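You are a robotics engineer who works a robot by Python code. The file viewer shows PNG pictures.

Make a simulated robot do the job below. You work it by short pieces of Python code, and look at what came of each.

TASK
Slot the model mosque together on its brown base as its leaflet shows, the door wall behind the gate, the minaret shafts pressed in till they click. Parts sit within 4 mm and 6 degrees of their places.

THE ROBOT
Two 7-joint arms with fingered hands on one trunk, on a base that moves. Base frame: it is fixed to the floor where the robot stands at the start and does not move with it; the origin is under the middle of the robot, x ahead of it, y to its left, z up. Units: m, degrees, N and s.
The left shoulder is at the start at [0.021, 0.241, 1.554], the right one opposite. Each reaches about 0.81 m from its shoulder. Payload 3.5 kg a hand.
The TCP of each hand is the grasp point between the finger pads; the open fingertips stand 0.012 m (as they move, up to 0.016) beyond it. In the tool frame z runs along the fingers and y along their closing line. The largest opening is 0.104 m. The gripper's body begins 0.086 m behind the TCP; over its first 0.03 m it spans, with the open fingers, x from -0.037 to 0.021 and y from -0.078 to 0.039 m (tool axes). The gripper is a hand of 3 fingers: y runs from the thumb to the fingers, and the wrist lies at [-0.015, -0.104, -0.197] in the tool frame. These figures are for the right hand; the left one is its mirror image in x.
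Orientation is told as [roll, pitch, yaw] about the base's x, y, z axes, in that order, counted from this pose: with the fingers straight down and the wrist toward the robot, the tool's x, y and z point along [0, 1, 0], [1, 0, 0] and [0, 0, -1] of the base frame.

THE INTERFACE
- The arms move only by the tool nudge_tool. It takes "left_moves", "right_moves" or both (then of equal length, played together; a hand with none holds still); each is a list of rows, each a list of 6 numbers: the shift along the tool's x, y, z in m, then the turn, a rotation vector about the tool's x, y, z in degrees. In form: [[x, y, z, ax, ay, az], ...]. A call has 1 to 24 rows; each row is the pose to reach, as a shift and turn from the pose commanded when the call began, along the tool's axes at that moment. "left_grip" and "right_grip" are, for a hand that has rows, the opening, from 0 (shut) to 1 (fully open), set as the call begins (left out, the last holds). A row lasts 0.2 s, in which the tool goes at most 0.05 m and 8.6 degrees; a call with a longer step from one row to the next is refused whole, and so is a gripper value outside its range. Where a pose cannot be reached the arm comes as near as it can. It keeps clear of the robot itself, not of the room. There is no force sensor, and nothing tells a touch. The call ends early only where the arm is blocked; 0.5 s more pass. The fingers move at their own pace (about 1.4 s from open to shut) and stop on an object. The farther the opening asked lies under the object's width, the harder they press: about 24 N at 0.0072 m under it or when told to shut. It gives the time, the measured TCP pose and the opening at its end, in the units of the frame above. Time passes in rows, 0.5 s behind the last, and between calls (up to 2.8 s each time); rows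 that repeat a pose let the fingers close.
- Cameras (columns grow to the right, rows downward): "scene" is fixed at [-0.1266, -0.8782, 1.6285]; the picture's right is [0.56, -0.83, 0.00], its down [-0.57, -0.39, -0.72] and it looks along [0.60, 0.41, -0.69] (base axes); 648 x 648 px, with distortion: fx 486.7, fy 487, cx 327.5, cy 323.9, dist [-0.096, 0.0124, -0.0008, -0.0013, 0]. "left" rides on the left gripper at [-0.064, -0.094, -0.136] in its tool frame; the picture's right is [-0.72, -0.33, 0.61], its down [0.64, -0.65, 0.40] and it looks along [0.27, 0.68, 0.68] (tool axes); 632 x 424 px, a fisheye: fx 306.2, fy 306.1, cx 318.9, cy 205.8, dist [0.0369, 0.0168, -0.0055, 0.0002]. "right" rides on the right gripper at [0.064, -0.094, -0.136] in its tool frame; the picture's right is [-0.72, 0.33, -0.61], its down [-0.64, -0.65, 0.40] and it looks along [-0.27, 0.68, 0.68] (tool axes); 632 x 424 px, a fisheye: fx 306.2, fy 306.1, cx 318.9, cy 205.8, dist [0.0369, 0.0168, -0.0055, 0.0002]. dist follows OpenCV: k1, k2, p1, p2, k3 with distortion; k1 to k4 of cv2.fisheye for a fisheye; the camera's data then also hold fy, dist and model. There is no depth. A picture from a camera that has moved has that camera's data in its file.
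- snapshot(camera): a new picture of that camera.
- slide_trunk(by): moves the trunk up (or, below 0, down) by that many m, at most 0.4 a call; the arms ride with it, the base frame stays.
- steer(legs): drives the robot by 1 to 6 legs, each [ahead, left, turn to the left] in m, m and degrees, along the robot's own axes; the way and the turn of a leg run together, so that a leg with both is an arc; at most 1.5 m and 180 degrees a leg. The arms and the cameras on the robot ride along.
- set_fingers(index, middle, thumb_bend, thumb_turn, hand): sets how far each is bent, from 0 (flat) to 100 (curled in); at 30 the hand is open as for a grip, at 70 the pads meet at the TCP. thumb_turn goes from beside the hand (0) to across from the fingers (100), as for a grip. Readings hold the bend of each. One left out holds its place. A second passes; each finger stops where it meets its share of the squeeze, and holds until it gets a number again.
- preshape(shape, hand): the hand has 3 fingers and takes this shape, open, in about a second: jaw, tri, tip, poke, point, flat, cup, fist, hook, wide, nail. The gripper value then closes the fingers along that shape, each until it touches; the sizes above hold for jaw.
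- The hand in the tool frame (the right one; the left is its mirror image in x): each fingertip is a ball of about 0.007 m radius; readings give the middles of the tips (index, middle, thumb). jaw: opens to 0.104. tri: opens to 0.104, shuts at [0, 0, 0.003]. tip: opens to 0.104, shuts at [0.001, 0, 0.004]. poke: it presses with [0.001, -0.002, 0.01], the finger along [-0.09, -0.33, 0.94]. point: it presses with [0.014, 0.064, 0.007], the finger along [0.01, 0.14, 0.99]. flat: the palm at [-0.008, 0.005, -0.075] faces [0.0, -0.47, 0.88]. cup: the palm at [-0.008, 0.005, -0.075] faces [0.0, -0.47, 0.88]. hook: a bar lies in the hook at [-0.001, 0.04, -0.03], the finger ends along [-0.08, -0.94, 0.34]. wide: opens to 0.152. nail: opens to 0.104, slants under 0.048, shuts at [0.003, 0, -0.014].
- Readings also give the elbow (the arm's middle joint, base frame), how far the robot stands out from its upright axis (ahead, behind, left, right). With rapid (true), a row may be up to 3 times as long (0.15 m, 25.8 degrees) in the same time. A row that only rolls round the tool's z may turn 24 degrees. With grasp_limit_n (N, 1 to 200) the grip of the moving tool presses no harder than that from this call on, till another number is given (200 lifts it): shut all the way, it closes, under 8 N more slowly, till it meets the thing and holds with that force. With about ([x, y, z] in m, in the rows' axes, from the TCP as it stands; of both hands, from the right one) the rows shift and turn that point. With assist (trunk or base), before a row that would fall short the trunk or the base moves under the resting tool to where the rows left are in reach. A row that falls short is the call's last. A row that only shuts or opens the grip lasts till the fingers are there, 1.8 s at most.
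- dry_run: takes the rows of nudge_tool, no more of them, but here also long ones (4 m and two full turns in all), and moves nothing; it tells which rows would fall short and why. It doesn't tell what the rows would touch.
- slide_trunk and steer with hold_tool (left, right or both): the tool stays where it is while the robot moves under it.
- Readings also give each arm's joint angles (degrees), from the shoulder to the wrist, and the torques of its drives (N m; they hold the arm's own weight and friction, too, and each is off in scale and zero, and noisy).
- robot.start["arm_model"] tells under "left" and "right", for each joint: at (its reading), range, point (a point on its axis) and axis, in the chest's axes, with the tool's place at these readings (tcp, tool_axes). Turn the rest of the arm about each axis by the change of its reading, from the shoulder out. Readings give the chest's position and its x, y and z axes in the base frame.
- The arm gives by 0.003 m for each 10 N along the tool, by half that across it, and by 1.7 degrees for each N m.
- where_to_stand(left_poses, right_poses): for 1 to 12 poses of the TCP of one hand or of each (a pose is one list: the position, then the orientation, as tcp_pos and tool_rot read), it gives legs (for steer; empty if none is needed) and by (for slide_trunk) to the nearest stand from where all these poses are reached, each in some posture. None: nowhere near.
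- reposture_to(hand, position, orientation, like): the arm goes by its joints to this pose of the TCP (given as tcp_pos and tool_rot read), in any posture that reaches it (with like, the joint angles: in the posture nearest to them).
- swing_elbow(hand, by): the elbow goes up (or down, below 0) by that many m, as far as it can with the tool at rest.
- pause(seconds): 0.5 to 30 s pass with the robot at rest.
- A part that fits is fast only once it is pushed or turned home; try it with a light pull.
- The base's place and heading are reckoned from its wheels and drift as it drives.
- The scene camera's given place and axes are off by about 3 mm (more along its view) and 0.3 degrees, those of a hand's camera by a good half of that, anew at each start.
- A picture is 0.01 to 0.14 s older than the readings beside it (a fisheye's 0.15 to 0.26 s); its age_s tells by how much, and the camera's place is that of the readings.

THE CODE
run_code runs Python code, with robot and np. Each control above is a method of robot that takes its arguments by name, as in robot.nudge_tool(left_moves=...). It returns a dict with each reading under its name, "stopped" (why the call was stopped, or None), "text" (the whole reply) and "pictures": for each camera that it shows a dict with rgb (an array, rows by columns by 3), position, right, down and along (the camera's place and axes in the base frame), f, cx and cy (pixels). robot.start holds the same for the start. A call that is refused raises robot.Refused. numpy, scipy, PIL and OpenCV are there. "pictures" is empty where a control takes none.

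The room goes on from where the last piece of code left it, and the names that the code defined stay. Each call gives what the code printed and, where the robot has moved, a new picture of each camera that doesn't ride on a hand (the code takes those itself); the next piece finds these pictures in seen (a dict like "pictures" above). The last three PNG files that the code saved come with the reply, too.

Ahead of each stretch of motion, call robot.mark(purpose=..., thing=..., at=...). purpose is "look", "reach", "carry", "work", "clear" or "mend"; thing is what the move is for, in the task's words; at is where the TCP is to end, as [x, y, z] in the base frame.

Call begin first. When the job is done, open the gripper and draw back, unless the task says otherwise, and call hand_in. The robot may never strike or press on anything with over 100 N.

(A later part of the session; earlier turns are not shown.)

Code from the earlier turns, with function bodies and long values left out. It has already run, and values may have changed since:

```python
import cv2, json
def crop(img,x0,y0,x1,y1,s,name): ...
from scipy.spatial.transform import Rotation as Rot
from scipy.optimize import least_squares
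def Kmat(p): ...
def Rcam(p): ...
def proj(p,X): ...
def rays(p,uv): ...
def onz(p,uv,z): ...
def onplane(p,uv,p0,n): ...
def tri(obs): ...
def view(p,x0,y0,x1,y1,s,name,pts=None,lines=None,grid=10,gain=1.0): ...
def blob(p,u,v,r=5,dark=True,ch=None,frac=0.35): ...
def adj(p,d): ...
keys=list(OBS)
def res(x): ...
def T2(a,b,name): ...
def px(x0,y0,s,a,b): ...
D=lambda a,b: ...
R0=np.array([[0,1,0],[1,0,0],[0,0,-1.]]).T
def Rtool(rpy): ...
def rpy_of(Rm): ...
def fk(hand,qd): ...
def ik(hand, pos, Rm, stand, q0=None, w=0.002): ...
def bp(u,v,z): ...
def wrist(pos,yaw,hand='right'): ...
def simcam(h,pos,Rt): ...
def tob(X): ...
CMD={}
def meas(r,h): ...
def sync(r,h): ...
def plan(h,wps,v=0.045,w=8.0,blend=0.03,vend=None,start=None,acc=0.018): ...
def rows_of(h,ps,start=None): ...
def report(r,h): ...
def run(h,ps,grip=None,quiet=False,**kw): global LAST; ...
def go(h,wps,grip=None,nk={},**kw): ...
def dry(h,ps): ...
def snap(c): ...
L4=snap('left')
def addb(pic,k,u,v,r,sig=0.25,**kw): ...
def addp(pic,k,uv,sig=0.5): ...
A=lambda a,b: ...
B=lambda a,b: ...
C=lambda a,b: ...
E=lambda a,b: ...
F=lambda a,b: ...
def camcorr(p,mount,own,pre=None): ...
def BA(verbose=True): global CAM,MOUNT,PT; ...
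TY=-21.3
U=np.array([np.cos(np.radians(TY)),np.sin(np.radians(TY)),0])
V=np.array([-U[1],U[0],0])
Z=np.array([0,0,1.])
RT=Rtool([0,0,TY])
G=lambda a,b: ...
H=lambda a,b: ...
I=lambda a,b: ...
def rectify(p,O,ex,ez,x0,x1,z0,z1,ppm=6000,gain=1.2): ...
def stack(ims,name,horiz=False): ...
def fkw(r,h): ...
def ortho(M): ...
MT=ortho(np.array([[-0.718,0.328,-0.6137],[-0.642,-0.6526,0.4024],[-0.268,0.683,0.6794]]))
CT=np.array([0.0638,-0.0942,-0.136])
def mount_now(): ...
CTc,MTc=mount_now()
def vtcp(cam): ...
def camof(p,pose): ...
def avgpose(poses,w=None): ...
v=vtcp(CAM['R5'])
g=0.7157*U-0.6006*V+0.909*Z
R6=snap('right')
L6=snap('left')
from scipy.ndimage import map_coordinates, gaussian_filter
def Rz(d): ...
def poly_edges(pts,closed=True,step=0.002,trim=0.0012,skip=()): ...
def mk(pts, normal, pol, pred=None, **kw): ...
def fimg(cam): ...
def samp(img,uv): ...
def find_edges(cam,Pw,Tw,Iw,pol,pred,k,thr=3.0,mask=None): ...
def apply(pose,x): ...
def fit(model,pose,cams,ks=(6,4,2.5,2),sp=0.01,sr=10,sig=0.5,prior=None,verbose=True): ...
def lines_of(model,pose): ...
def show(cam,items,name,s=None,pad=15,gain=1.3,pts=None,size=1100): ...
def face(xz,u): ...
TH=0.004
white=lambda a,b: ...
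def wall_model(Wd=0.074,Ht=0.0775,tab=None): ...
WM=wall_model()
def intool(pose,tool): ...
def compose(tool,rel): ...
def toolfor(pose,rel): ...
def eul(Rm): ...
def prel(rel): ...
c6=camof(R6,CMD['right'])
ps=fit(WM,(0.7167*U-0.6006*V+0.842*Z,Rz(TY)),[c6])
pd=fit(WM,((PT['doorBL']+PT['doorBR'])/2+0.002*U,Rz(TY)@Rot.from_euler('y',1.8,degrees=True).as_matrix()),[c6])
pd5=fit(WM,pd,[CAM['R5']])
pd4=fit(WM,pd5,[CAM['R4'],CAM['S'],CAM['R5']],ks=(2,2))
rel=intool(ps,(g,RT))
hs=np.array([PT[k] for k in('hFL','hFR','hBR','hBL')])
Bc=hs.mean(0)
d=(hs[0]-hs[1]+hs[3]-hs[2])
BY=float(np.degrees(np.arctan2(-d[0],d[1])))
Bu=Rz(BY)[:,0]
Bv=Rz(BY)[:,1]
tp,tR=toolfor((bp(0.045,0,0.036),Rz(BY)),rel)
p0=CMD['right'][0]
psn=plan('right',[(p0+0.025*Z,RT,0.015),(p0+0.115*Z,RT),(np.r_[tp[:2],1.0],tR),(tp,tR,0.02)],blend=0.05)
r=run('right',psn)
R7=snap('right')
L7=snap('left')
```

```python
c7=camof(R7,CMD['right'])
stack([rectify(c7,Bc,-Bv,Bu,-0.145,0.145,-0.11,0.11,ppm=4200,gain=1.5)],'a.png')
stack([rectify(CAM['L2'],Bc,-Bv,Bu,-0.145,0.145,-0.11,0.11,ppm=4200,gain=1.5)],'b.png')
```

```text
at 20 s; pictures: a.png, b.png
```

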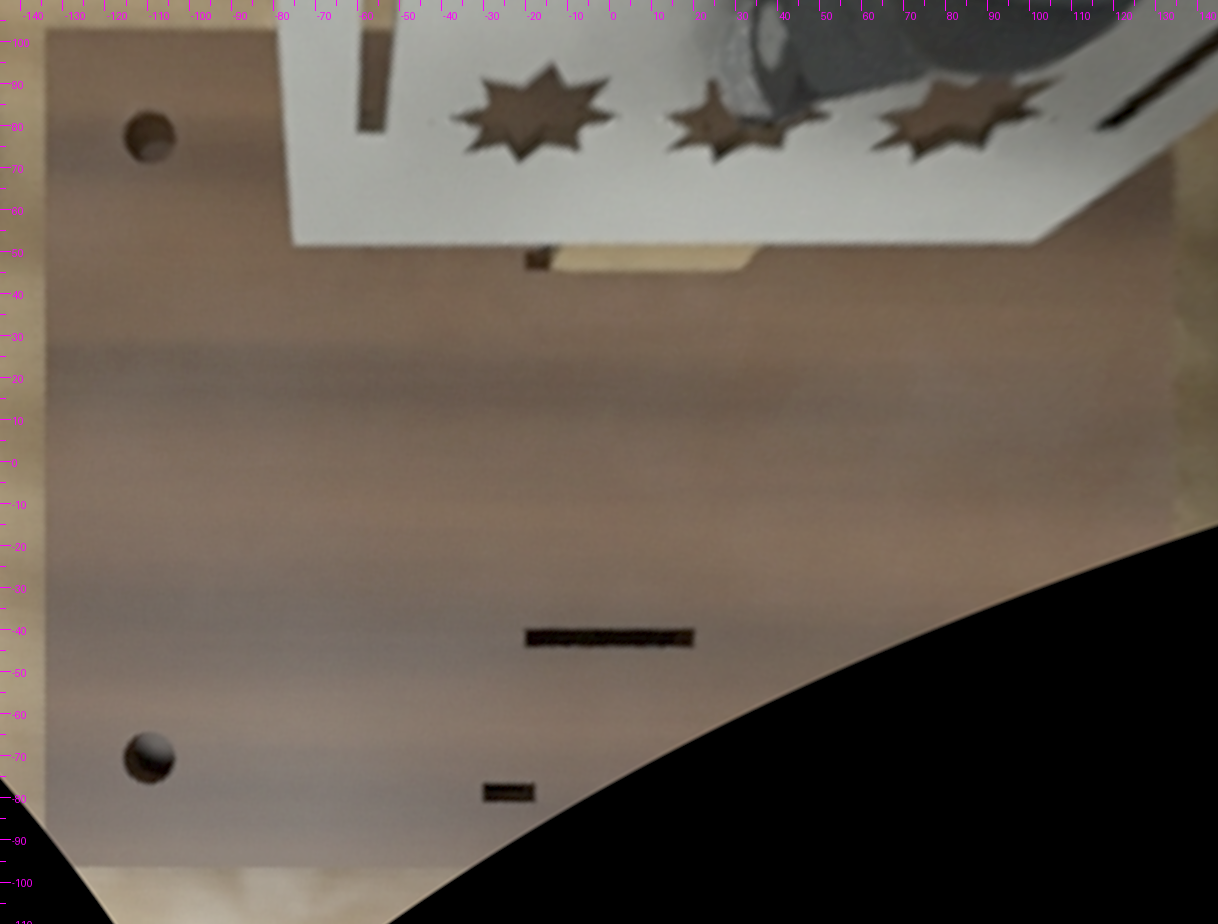

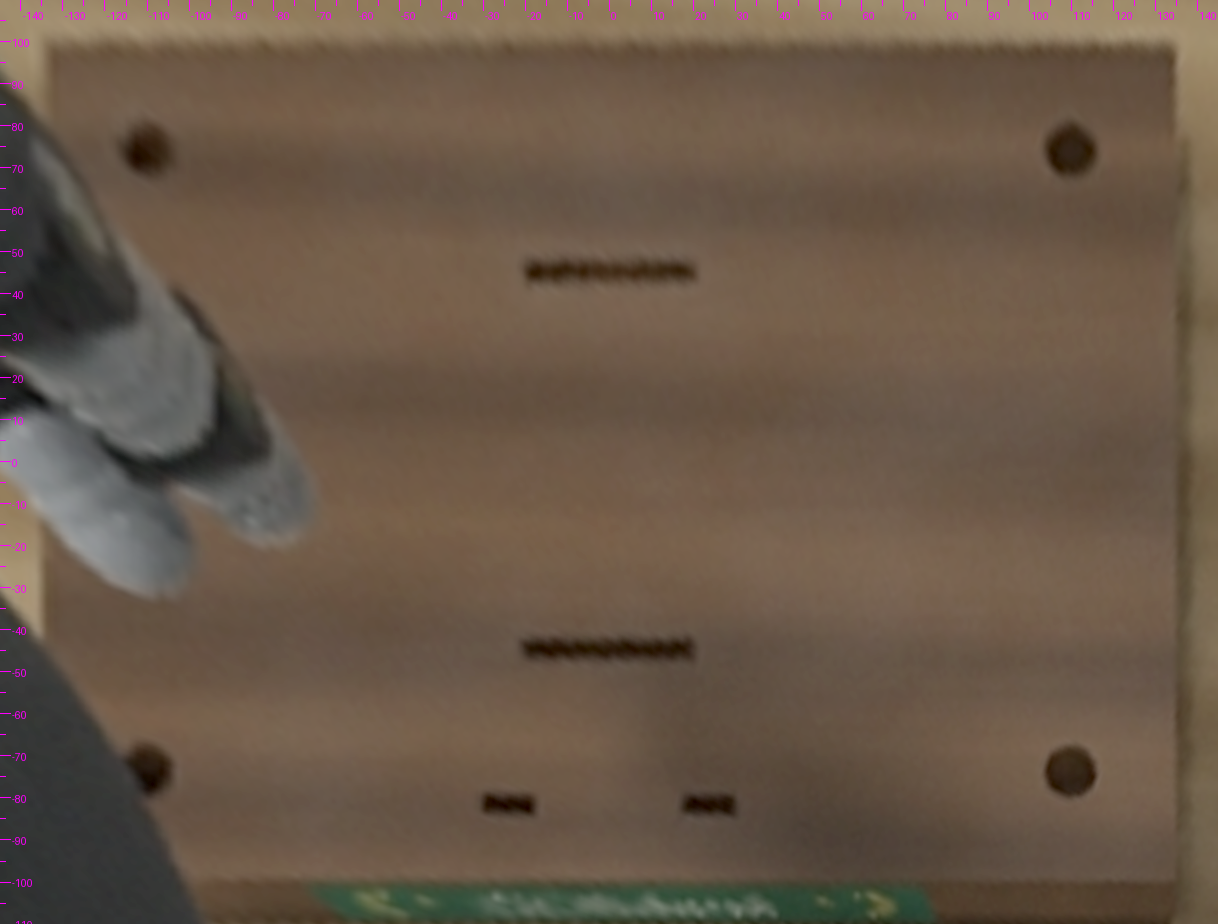

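```python
def rect(u0,u1,v0,v1,z=0): return [(u0,v0,z),(u1,v0,z),(u1,v1,z),(u0,v1,z)]
def circ(u,v,z,r,n=20): return [(u+r*np.cos(a),v+r*np.sin(a),z) for a in np.linspace(0,2*np.pi,n,endpoint=False)]
brownout=lambda a,b:(b[:,0]>b[:,2]*1.12)&(b.mean(1)<125)&(b[:,0]>b[:,1]*1.05)
brownin=lambda a,b:(a[:,0]>a[:,2]*1.05)&(a[:,0]>a[:,1]*1.05)&(a.mean(1)<125)&(b[:,0]>b[:,2]*1.15)&(b[:,0]>b[:,1])
def base_model(holes=(0,1,2,3),slots=(0,1),gate=True,edges=(0,1,2,3),low=False):
    M=[]; HU,HV=0.0998,0.1345
    o=rect(-HU,HU,-HV,HV)   # sides: 0 right, 1 back, 2 left, 3 front
    for i in edges:
        pol=1 if (low and i in(2,3)) else -1
        M.append(mk([o[i],o[(i+1)%4]],(0,0,1),pol,brownin if pol<0 else (lambda a,b:(a[:,0]>a[:,1]*1.05)&(b[:,0]>b[:,1]*1.05)),closed=False,step=0.005,trim=0.004))
    for i in holes:
        u,v=HOLES[i]; M.append(mk(circ(u,v,0,0.006),(0,0,1),-1,brownout))
    for i in slots:
        u=(-0.045,0.045)[i]; M.append(mk(rect(u-0.00225,u+0.00225,-0.02,0.02),(0,0,1),-1,brownout,step=0.003))
    if gate:
        for v in(-0.024,0.024): M.append(mk(rect(-0.0817-0.00225,-0.0817+0.00225,v-0.0062,v+0.0062),(0,0,1),-1,brownout,step=0.003))
    return M
HOLES=[(-0.074,0.11),(-0.074,-0.11),(0.074,-0.11),(0.074,0.11)]
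BP=(Bc.copy(),Rz(BY))
def locate(cam,model,pose=None,ks=(7,4,2.5,2),sp=0.003,sr=0.4,verbose=True):
    """returns the camera moved so that the model sits at 'pose'"""
    pose=BP if pose is None else pose
    ps=fit(model,pose,[cam],ks=ks,sp=sp,sr=sr,verbose=verbose)
    Q=pose[1]@ps[1].T; q=dict(cam); q['position']=pose[0]+Q@(cam['position']-ps[0]); q['right'],q['down'],q['along']=Rcam(cam)@Q.T
    if verbose: print('   model seen off by',((ps[0]-pose[0])*1000).round(2),np.degrees(Rot.from_matrix(Q.T).as_rotvec()).round(2))
    return q
def inbase(pose,ref=None):
    ref=BP if ref is None else ref
    return (ref[1].T@(pose[0]-ref[0])*1000).round(2), eul(ref[1].T@pose[1]).round(2)
def leftcam(p):
    q=dict(p); 
    for k in('position','right','down','along'): q[k]=LC[k]
    return q
LC=CAM['L4']
BMr=base_model(); BMl=base_model(low=True)
l4=locate(leftcam(L4),BMl); LC=l4
l7=locate(leftcam(L7),BMl)
c7=locate(camof(R7,CMD['right']),BMr)
v7=vtcp(c7); print('tool err',((v7[0]-CMD['right'][0])*1000).round(2),np.degrees(Rot.from_matrix(v7[1]@CMD['right'][1].T).as_rotvec()).round(2))
w0=compose(v7,rel)
w1=fit(WM,w0,[c7],ks=(8,5,3,2)); print(inbase(w1)); prel(intool(w1,v7))
whiteL=lambda a,b:(a.mean(1)>90)&(a[:,2]>0.85*a[:,0])
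WML=[mk(face([(-0.074,0.0775),(-0.074,0),(0.074,0),(0.074,0.02)],-TH/2),(-1,0,0),1,whiteL,closed=False),mk(face([(-0.0576,0.07),(-0.0576,0.0385),(-0.0624,0.0385),(-0.0624,0.07)],-TH/2),(-1,0,0),1,whiteL,closed=False)]
w2=fit([WM,WML],w1,[c7,l7],ks=(3,2,2)); print(inbase(w2))
show(c7,[(BMr,BP),(WM,w1)],'a.png'); show(l7,[(BMl,BP),(WM,w1)],'b.png')
stack([rectify(l7,w1[0]-TH/2*w1[1][:,0],-w1[1][:,1],w1[1][:,2],-0.04,0.04,-0.025,0.01,ppm=12000),rectify(c7,w1[0]-TH/2*w1[1][:,0],-w1[1][:,1],w1[1][:,2],-0.04,0.04,-0.025,0.01,ppm=12000)],'c.png')
```

```text
fit n [272] mad px [0.11] sd mm [0.15 0.36 0.22] deg [0.06 0.06 0.05]
   model seen off by [0.39 0.64 0.24] [ 0.06  0.08 -0.04]
  fit n [243] mad px [0.12] sd mm [0.15 0.36 0.22] deg [0.06 0.06 0.05]
   model seen off by [-0.41  0.02 -0.49] [-0.01 -0.01  0.02]
  fit n [148] mad px [0.11] sd mm [0.07 0.08 0.21] deg [0.11 0.13 0.04]
   model seen off by [ 3.05 -0.91 -0.05] [ 0.13 -0.17 -0.08]
tool err [-2.73  1.2  -0.06] [-0.13  0.17  0.08]
  fit n [184] mad px [0.06] sd mm [0.11 0.1  0.32] deg [0.09 0.1  0.07]
(array([36.61,  0.4 , 38.69]), array([-0.16,  6.07,  0.27]))
  in hand: pos(mm; u,v,z) [ -3.01  -2.67 -65.48] rot [ 0.05  2.21 -0.01]
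  fit n [183, 152] mad px [0.11, 0.18] sd mm [0.06 0.07 0.1 ] deg [0.07 0.07 0.05]
(array([36.65,  0.32, 38.8 ]), array([-0.31,  6.07,  0.18]))
at 20 s; pictures: a.png, b.png, c.png
```

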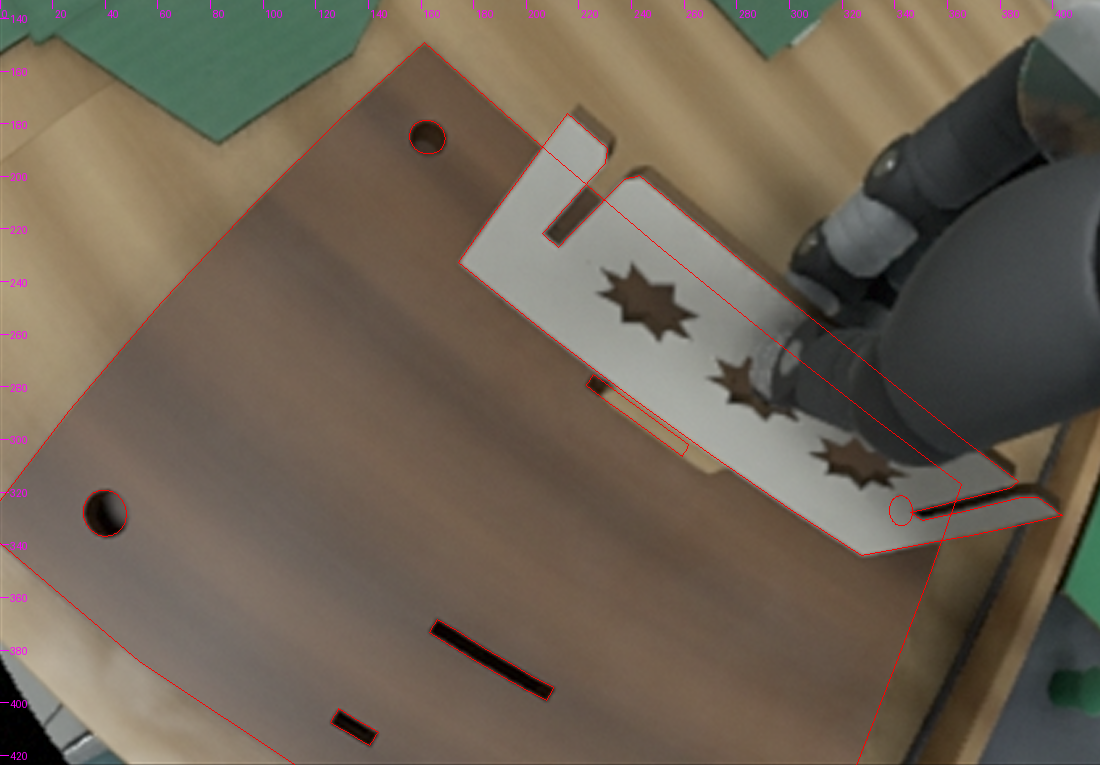

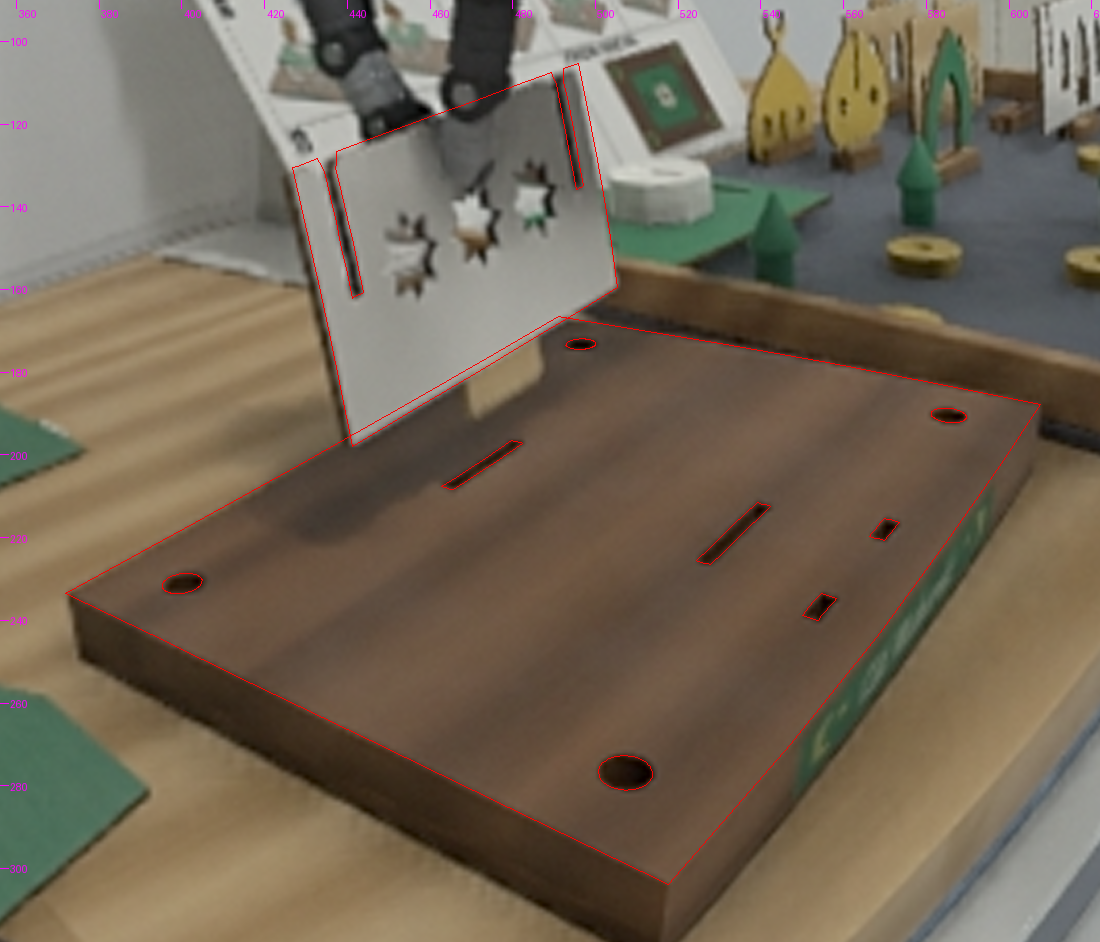

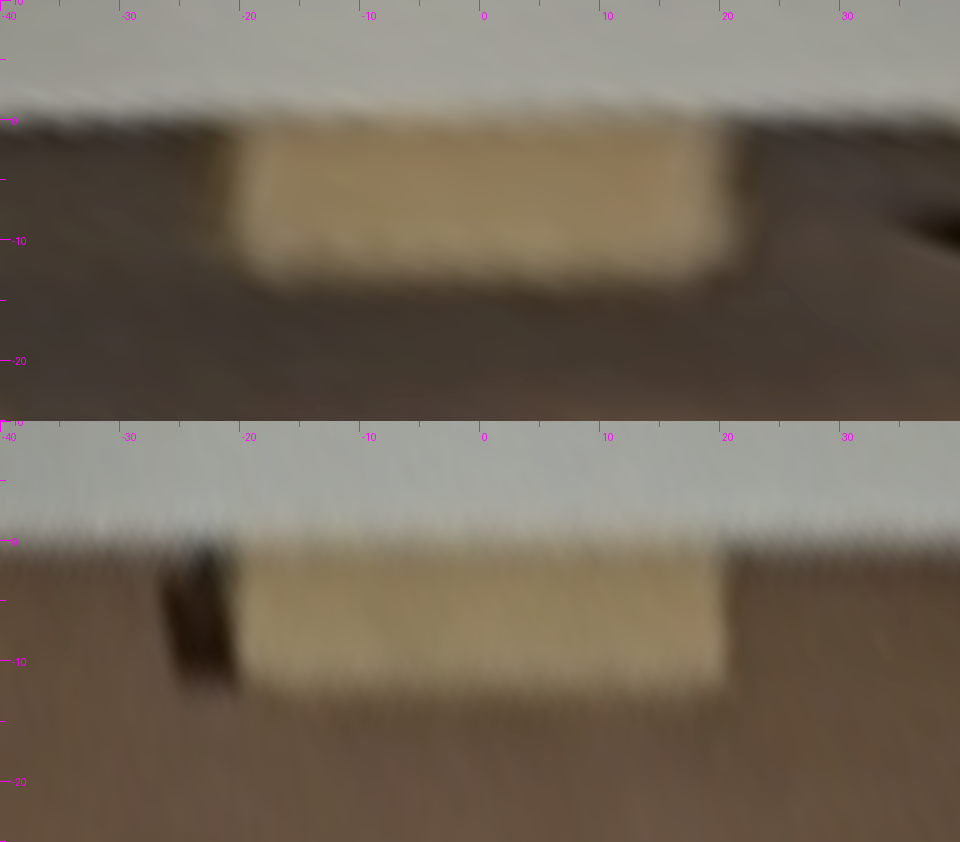

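```python
def cmd_for(target,part,vt):
    """commanded pose that brings the part (seen at 'part' with the tool seen at 'vt') to 'target'"""
    rel=intool(part,vt); tp,tR=toolfor(target,rel); pc,Rc=CMD['right']
    return pc+(tp-vt[0]), tR@vt[1].T@Rc
def look(modelR,modelL,rel,BMr,BMl,ks=(6,4,2.5,2),pics=True,both=True):
    global LC
    Rp=snap('right'); Lp=snap('left')
    c=camof(Rp,(CMD['right'][0]+OFF,CMD['right'][1])); c['mask']=MASK
    c=locate(c,BMr); l=locate(leftcam(Lp),BMl,ks=(3,2,2)); LC=l
    vt=vtcp(c); print('tool err',((vt[0]-CMD['right'][0])*1000).round(2),np.degrees(Rot.from_matrix(vt[1]@CMD['right'][1].T).as_rotvec()).round(2))
    w=fit(modelR,compose(vt,rel),[c],ks=ks); print('part (right cam)',inbase(w))
    if modelL is not None:
        w=fit([modelR,modelL],w,[c,l],ks=(3,2,2)); print('part (both)',inbase(w))
    prel(intool(w,vt))
    if pics: show(c,[(BMr,BP),(modelR,w)],'a.png'); show(l,[(BMl,BP),(modelR,w)],'b.png')
    return c,l,vt,w
MASK=np.zeros((424,632),np.uint8)
cv2.fillPoly(MASK,[np.array([(284,275),(292,256),(300,250),(297,228),(326,195),(388,142),(412,130),(632,180),(632,424),(525,424),(515,375),(460,330),(440,282),(385,306),(350,312),(315,296),(292,292)])],1); MASK=MASK>0
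OFF=v7[0]-CMD['right'][0]
rel=intool(w2,v7)
t=cmd_for((bp(0.045,0,0.0175),Rz(BY)),w2,v7)
r=go('right',[(t[0]+0.008*Z,t[1]),t],v=0.012,w=3,vend=0.003)
c,l,vt,w=look(WM,WML,rel,BMr,BMl)
```

```text
t=20.7 right stop=None cmd=[ 0.6087 -0.1895  0.9281] rpy=[  0.3  -2.3 -12.5] err(mm)=[-1.2 -0.  -1. ] rot err=[-0.   0.2  0.4] w=0.0 q=[38.1, 11.5, -55.2, 94.9, -2.8, -94.1, 71.6] elbow=[0.3678, -0.4259, 1.0706]
  fit n [156] mad px [0.17] sd mm [0.06 0.08 0.17] deg [0.09 0.12 0.04]
   model seen off by [-0.38  0.93 -0.01] [ 0.3  -0.27 -0.29]
  fit n [218] mad px [0.14] sd mm [0.16 0.4  0.22] deg [0.08 0.07 0.06]
   model seen off by [-0.39 -0.17 -0.51] [-0.01 -0.03  0.01]
tool err [-1.92  0.94 -0.22] [-0.3   0.27  0.29]
  fit n [187] mad px [0.06] sd mm [0.13 0.1  0.29] deg [0.08 0.1  0.07]
part (right cam) (array([45.5 , -0.2 , 17.26]), array([-0.02,  0.3 ,  0.31]))
  fit n [187, 150] mad px [0.06, 0.09] sd mm [0.07 0.07 0.1 ] deg [0.07 0.07 0.05]
part (both) (array([45.43, -0.25, 17.39]), array([-0.08,  0.31,  0.3 ]))
  in hand: pos(mm; u,v,z) [ -3.33  -2.7  -65.32] rot [ 0.01  2.45 -0.02]
at 21 s; pictures: scene, a.png, b.png
```

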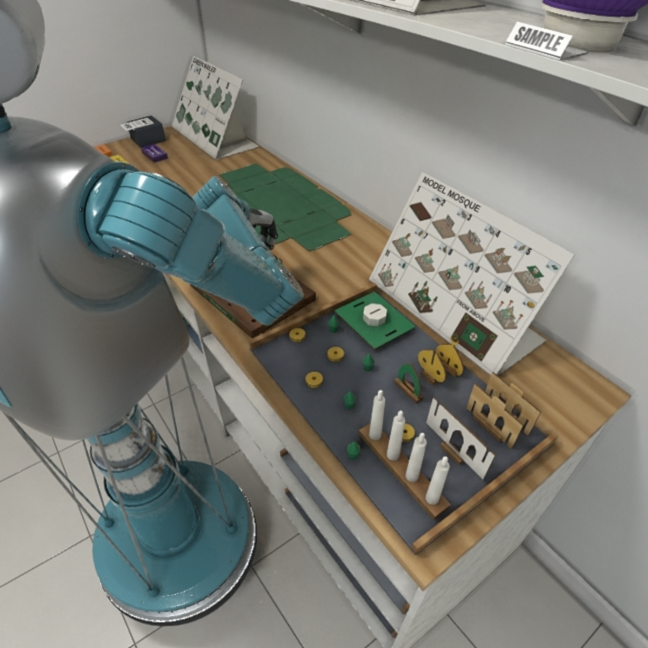

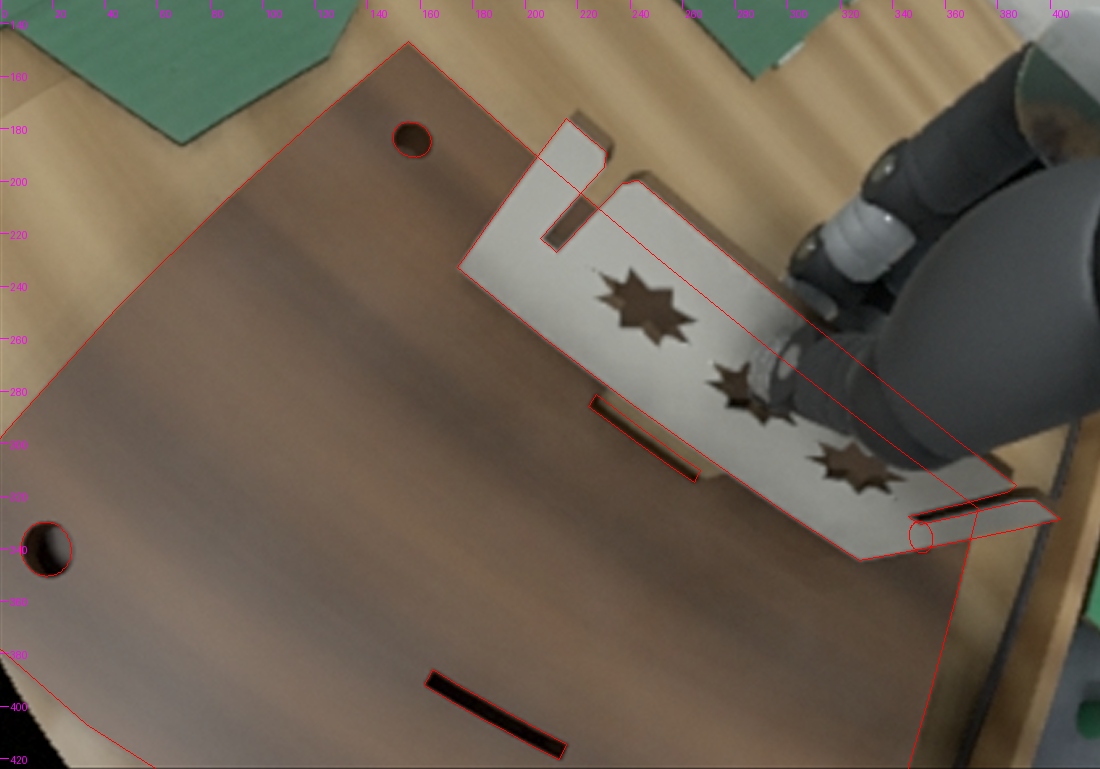

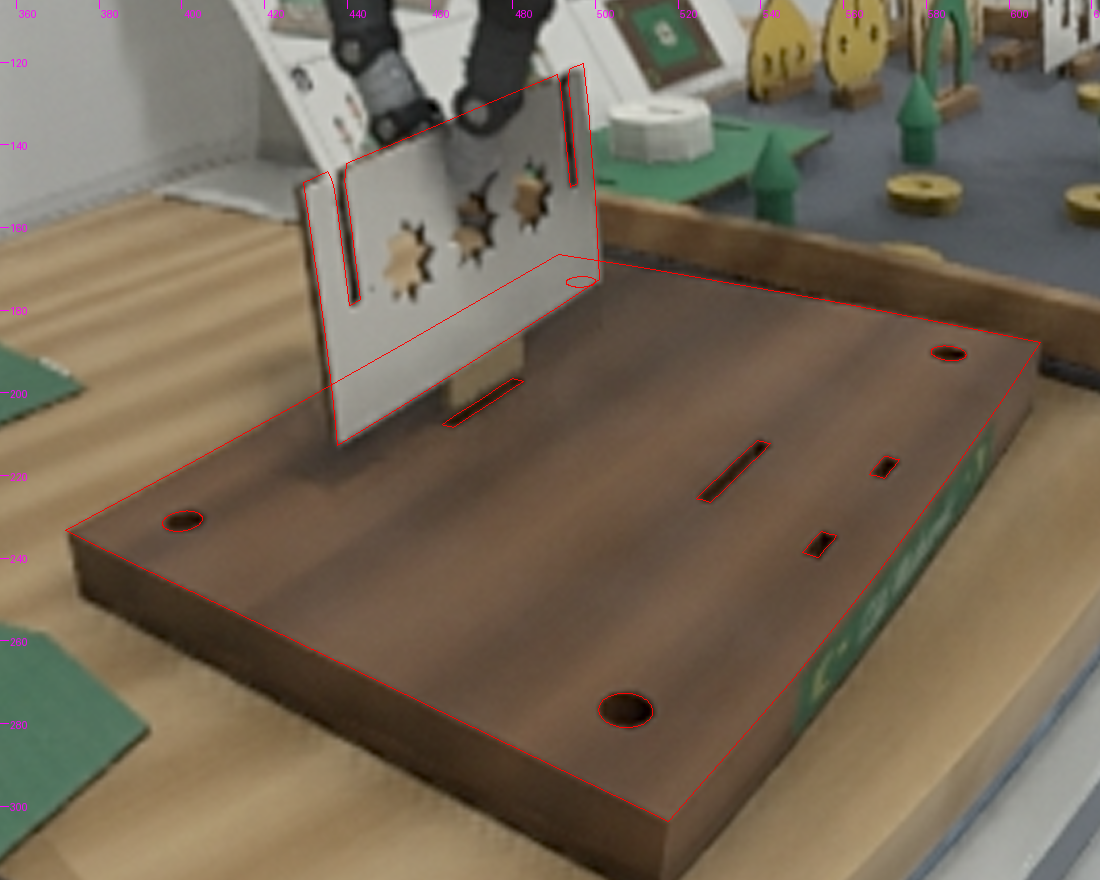

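```python
OFF=vt[0]-CMD['right'][0]; rel=intool(w,vt)
t=cmd_for((bp(0.045,0,0.0155),Rz(BY)),w,vt)
robot.mark(purpose='work',thing='back wall into its slot',at=[float(x) for x in t[0]-0.0155*Z])
r=go('right',[t,(t[0]-0.0085*Z,t[1])],v=0.003,w=2,vend=0.003,blend=0.001)
c,l,vt,w=look(WM,WML,rel,BMr,BMl)
```

```text
t=21.8 right stop=None cmd=[ 0.608  -0.1892  0.9177] rpy=[  0.3  -2.7 -12.8] err(mm)=[-1.8 -0.4 -0.9] rot err=[0.2 0.1 0.1] w=0.0 q=[37.9, 11.9, -56.6, 93.6, -3.1, -92.5, 73.7] elbow=[0.3671, -0.4257, 1.0706]
  fit n [124] mad px [0.15] sd mm [0.07 0.09 0.19] deg [0.09 0.13 0.04]
   model seen off by [-0.58  0.61 -0.85] [-0.03 -0.16 -0.05]
  fit n [195] mad px [0.12] sd mm [0.16 0.39 0.22] deg [0.08 0.07 0.06]
   model seen off by [-0.02  0.04 -0.02] [ 0.02  0.04 -0.01]
tool err [-1.13  0.33  0.5 ] [0.03 0.16 0.05]
  fit n [173] mad px [0.06] sd mm [0.11 0.1  0.28] deg [0.09 0.1  0.08]
part (right cam) (array([45.98,  0.06,  7.07]), array([ 0.43,  0.34, -0.22]))
  fit n [174, 145] mad px [0.08, 0.12] sd mm [0.07 0.07 0.11] deg [0.07 0.07 0.05]
part (both) (array([45.79,  0.  ,  7.66]), array([ 0.34,  0.23, -0.15]))
  in hand: pos(mm; u,v,z) [ -3.47  -2.68 -65.36] rot [0.   2.73 0.07]
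at 22 s; pictures: scene, a.png, b.png
```

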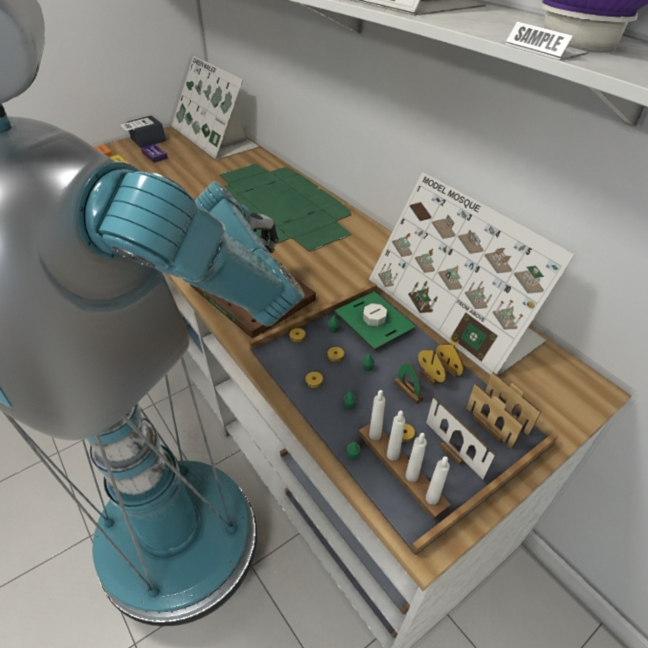

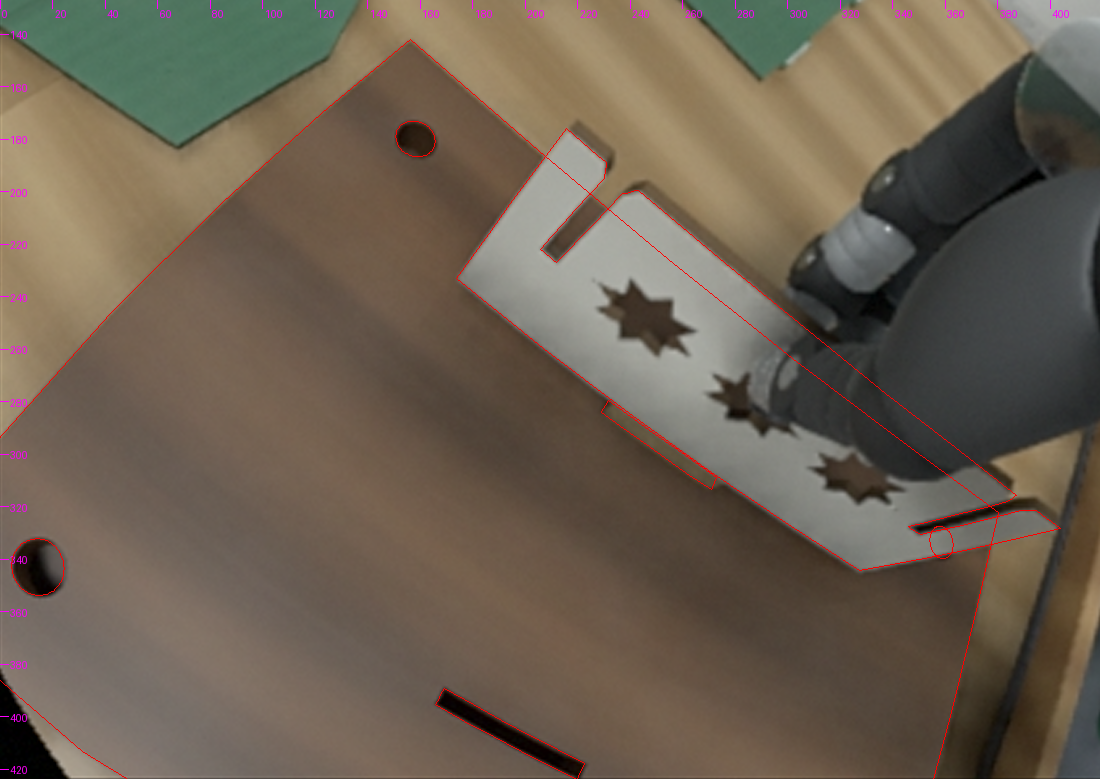

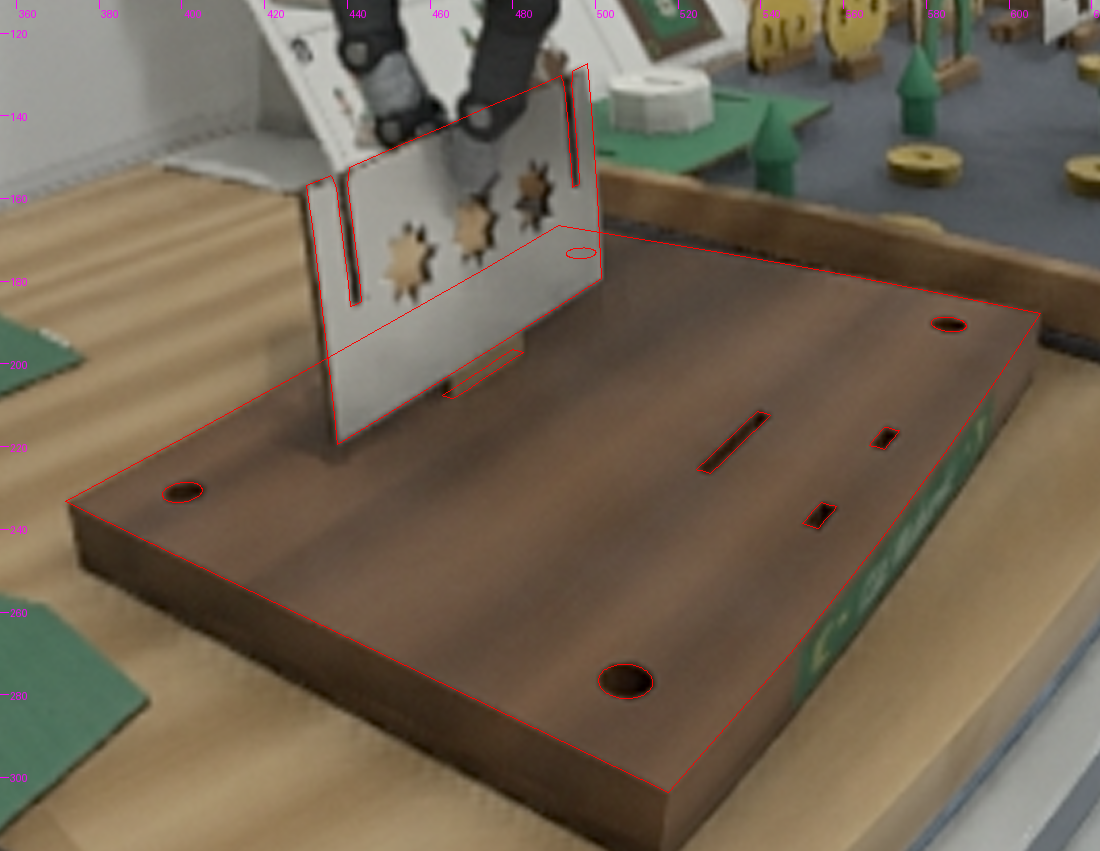

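```python
OFF=vt[0]-CMD['right'][0]; rel=intool(w,vt)
p,Rc=CMD['right']
r=go('right',[(p-0.009*Z-0.0003*Bu,Rc)],v=0.004,vend=0.003)
c,l,vt,w=look(WM,WML,rel,BMr,BMl,pics=False)
if inbase(w)[0][2]<1.2:
    robot.mark(purpose='clear',thing='back wall',at=[float(x) for x in CMD['right'][0]])
    r=run('right',[CMD['right']],grip=0.22)
    c,l,vt,w=look(WM,WML,intool(w,vt),BMr,BMl)
```

```text
t=22.6 right stop=None cmd=[ 0.6077 -0.1891  0.9087] rpy=[  0.3  -2.7 -12.8] err(mm)=[-2.1 -1.8  0.2] rot err=[ 0.3 -0.1  0.1] w=0.0 q=[37.3, 11.8, -56.8, 92.8, -3.8, -91.2, 74.1] elbow=[0.3638, -0.4286, 1.066]
  fit n [117] mad px [0.13] sd mm [0.06 0.09 0.19] deg [0.09 0.12 0.04]
   model seen off by [ 1.05 -0.03 -1.45] [-0.07 -0.1  -0.07]
  fit n [205] mad px [0.13] sd mm [0.16 0.38 0.22] deg [0.07 0.06 0.06]
   model seen off by [ 0.06 -0.09 -0.04] [-0.07 -0.05  0.01]
tool err [-2.06  0.34  1.87] [0.07 0.1  0.07]
  fit n [91] mad px [0.05] sd mm [0.43 0.14 0.66] deg [0.16 0.47 0.2 ]
part (right cam) (array([45.63, -0.15, -0.53]), array([ 0.41, -0.29,  0.01]))
  fit n [91, 85] mad px [0.07, 0.17] sd mm [0.2  0.13 0.21] deg [0.13 0.17 0.13]
part (both) (array([44.95, -0.29, -0.1 ]), array([ 0.26, -0.14, -0.29]))
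  in hand: pos(mm; u,v,z) [ -3.17  -2.83 -65.49] rot [-0.13  2.41 -0.09]
t=24.0 right stop=None cmd=[ 0.6077 -0.1891  0.9087] rpy=[  0.3  -2.7 -12.8] err(mm)=[-3.4 -1.9 -1.8] rot err=[0.3 0.1 0.1] w=0.0222 q=[37.1, 11.8, -56.9, 92.5, -3.8, -91.0, 74.2] elbow=[0.3639, -0.4272, 1.0667]
  fit n [116] mad px [0.12] sd mm [0.06 0.09 0.18] deg [0.08 0.13 0.04]
   model seen off by [ 1.2  -0.04  2.61] [ 0.   -0.1  -0.05]
  fit n [204] mad px [0.13] sd mm [0.15 0.38 0.22] deg [0.08 0.06 0.06]
   model seen off by [-0.08  0.05 -0.1 ] [ 0.05  0.02 -0.  ]
tool err [-2.23  0.41 -2.18] [-0.    0.1   0.05]
  fit n [95] mad px [0.05] sd mm [0.35 0.13 0.64] deg [0.16 0.46 0.16]
part (right cam) (array([45.35, -0.5 , -0.7 ]), array([ 0.04, -0.91, -0.2 ]))
  fit n [95, 76] mad px [0.06, 0.11] sd mm [0.21 0.13 0.26] deg [0.14 0.25 0.11]
part (both) (array([44.93, -0.56, -0.75]), array([-0.03, -0.55, -0.24]))
  in hand: pos(mm; u,v,z) [ -2.88  -3.05 -62.11] rot [-0.35  2.01 -0.02]
at 24 s; pictures: scene, a.png, b.png
```

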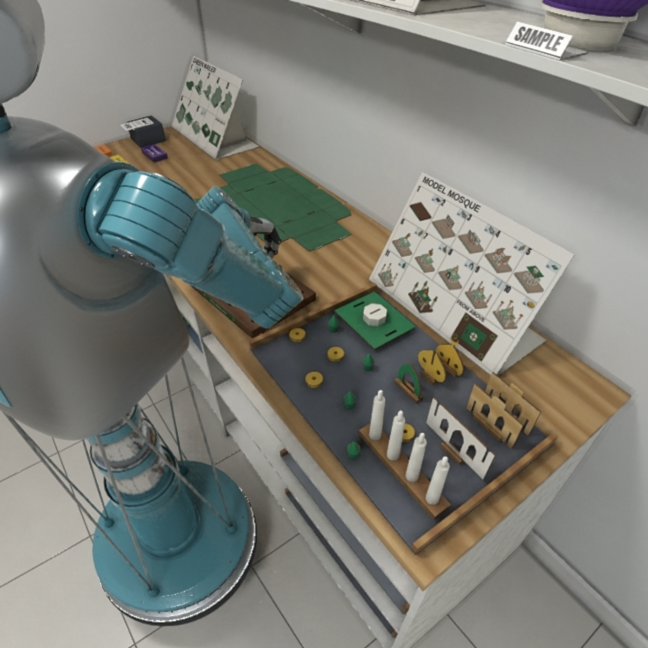

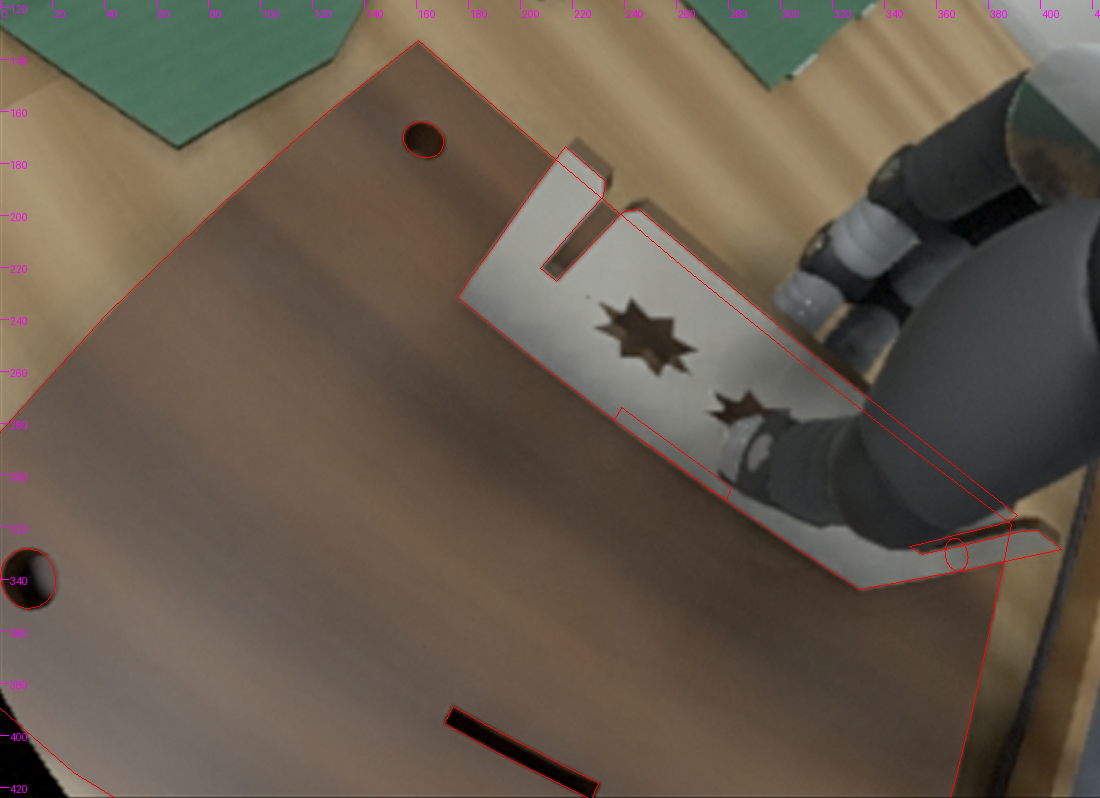

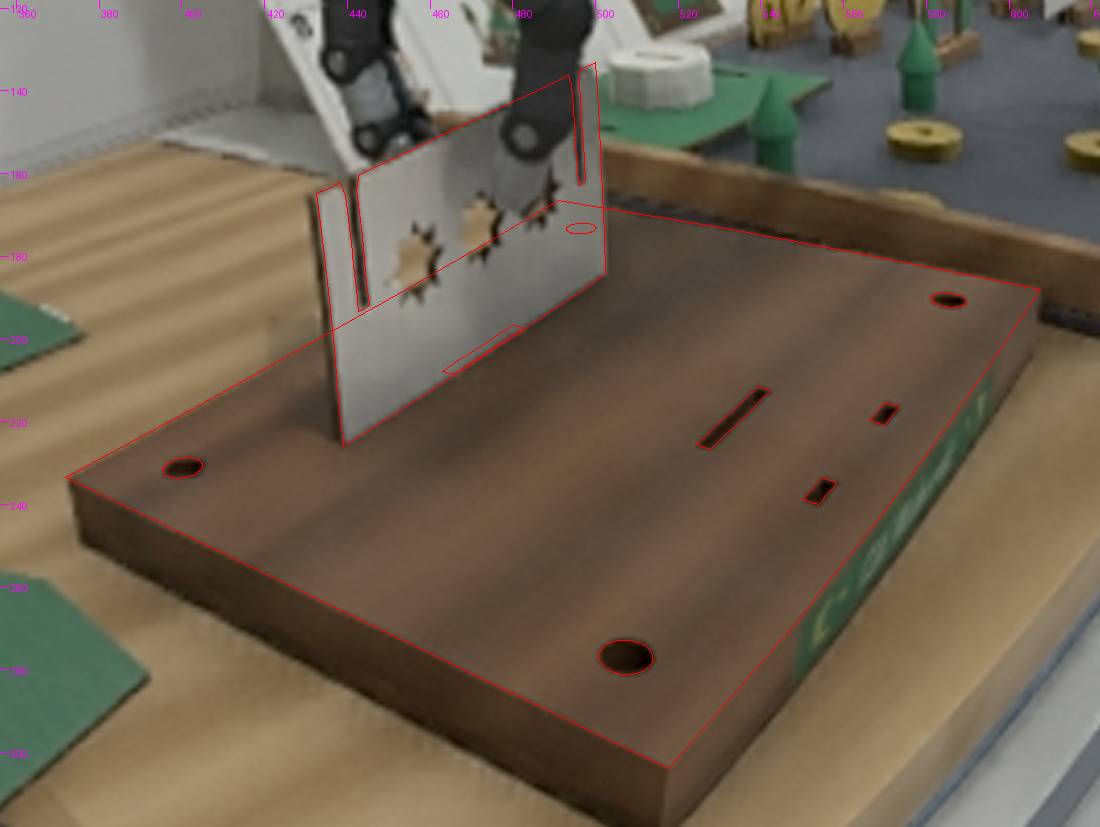

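```python
white=lambda a,b:(a.mean(1)>60)&(a[:,2]>0.8*a[:,0])
WM=wall_model()
for e in WML: e['pred']=white
BACK=w
gd=pd4[0]+pd4[1]@np.array([0,0,0.066])+0.0006*U; print(gd)
robot.mark(purpose='reach',thing='door wall',at=[float(x) for x in gd])
p,Rc=CMD['right']
r=go('right',[(p+0.02*Z,Rc,0.02),(p+0.075*Z,Rc),(gd+0.08*Z,RT),(gd+0.03*Z,RT,0.025),(gd,RT,0.012)],blend=0.04)
R8=snap('right'); c8=camof(R8,CMD['right']); c8['mask']=MASK
d8=fit(WM,pd4,[c8]); print((d8[0]-pd4[0])*1000,eul(d8[1])); prel(intool((d8[0]+d8[1]@[0,0,0.0695],d8[1]),CMD['right']))
view(R8,0,0,632,424,2,'a.png',gain=1.2,grid=20,lines=lines_of(WM,d8)[:0])
```

```text
[ 0.4075 -0.8035  0.908 ]
t=28.7 right stop=None cmd=[ 0.4075 -0.8035  0.908 ] rpy=[  0.    0.  -21.3] err(mm)=[ 0.7 -1.8  0.2] rot err=[-0.1  0.1  0.3] w=0.0226 q=[60.3, 107.4, -115.1, 93.9, -28.0, -5.6, 134.9] elbow=[0.1592, -0.7143, 1.3345]
  fit n [237] mad px [0.09] sd mm [0.08 0.09 0.18] deg [0.08 0.07 0.06]
[-0.193   0.7493 -2.6816] [  0.2398   1.539  -21.6726]
  in hand: pos(mm; u,v,z) [-1.2   0.65  0.82] rot [ 0.24  1.54 -0.37]
at 29 s; pictures: scene, a.png
```

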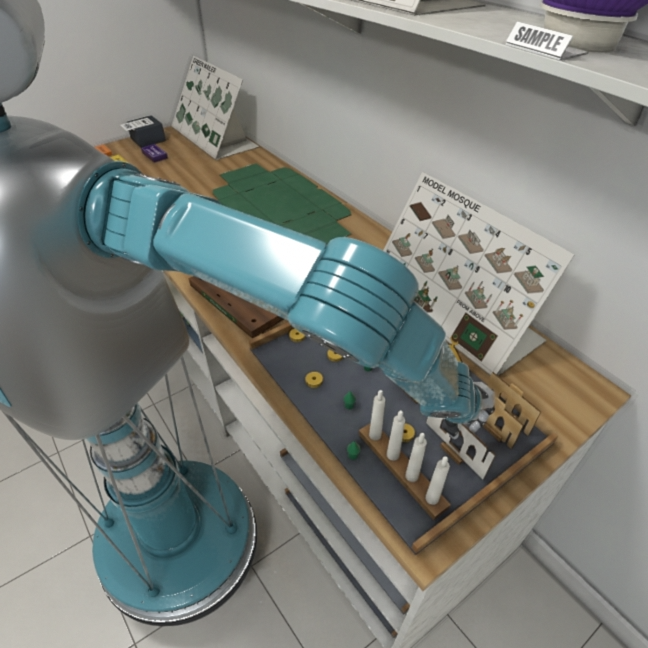

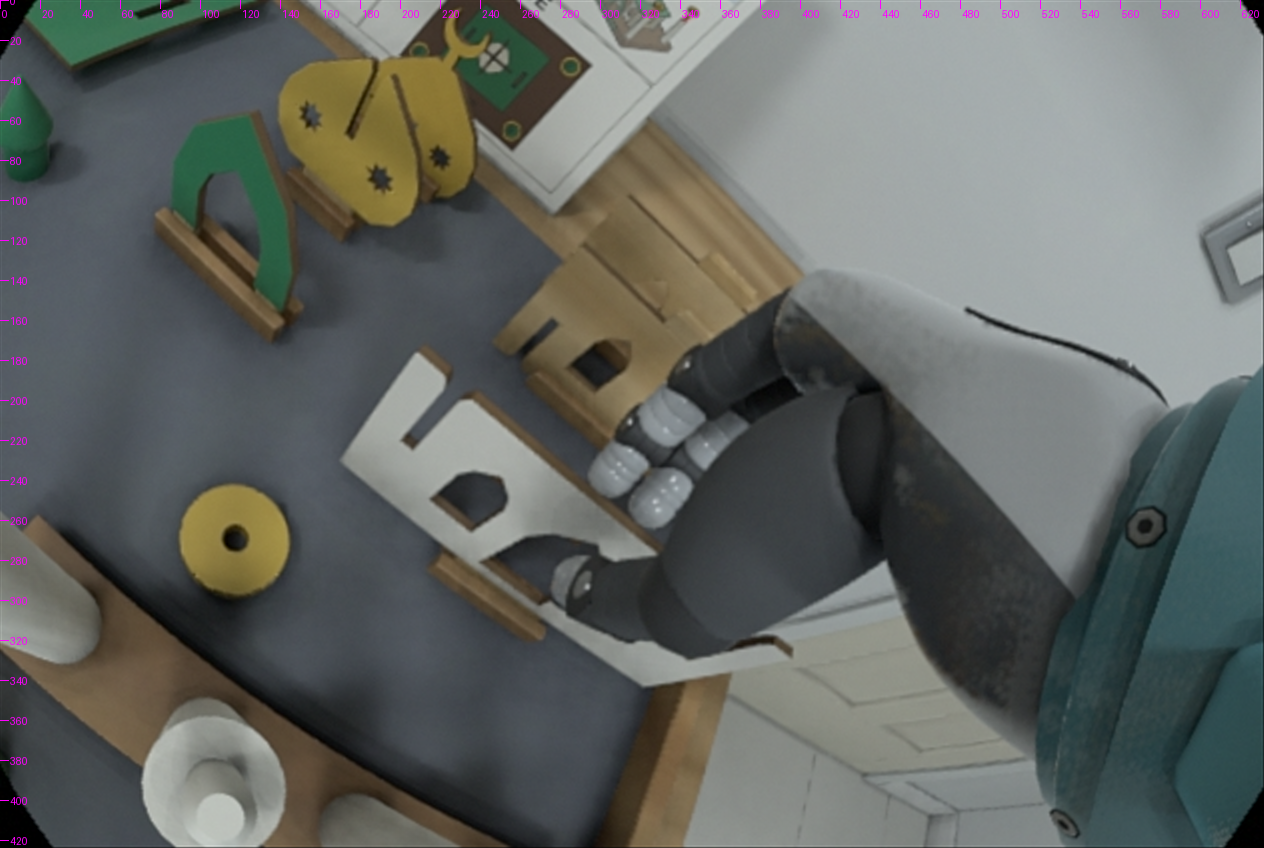

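```python
r=run('right',[CMD['right']],grip=0)
R9=snap('right'); c9=camof(R9,CMD['right']); c9['mask']=MASK
d9=fit(WM,d8,[c9]); rel=intool(d9,CMD['right']); prel(rel)
def with_tilt(rel,deg,piv=np.array([0,-0.0005,0.0035])):
    cur=eul(R0@rel[1])[1]; Q=R0.T@Rot.from_euler('y',deg-cur,degrees=True).as_matrix()@R0
    return piv+Q@(rel[0]-piv), Q@rel[1]
rel=with_tilt(rel,2.3)
OFF=np.array([-0.002,0.0007,0.0])
tp,tR=toolfor((bp(-0.045,0,0.026),Rz(BY)),rel); tp=tp-OFF
p0=CMD['right'][0]
psn=plan('right',[(p0+0.025*Z,RT,0.015),(p0+0.115*Z,RT),(np.r_[tp[:2],1.005],tR),(tp+0.02*Z,tR,0.025),(tp,tR,0.012)],blend=0.05)
print(len(psn)); dry('right',psn)
```

```text
t=30.4 right stop=None cmd=[ 0.4075 -0.8035  0.908 ] rpy=[  0.    0.  -21.3] err(mm)=[ 0.8 -1.7  0.4] rot err=[-0.1 -0.1  0.1] w=0.0 q=[60.1, 107.4, -114.9, 94.0, -27.9, -5.7, 134.9] elbow=[0.1589, -0.719, 1.3383]
  fit n [257] mad px [0.07] sd mm [0.07 0.09 0.16] deg [0.08 0.07 0.06]
  in hand: pos(mm; u,v,z) [ -2.85   1.6  -65.09] rot [-0.46  1.2   0.6 ]
21
right hand would fall short: row 9, 10, 11, 12, 13, 14, 15, 16, 17, 18, 19, 20, 21 (row 9: joint 4 at its end (1 is at the shoulder); short by 0.009 m and 0.0 degrees; another posture of the arm reaches the last pose; with assist the robot looks for a place from which the rows are in reach)
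right fingertips at the last pose, as now bent (base frame): [[0.525, -0.169, 0.931], [0.521, -0.187, 0.932], [0.511, -0.172, 0.933]]
at 30 s; pictures: scene
```

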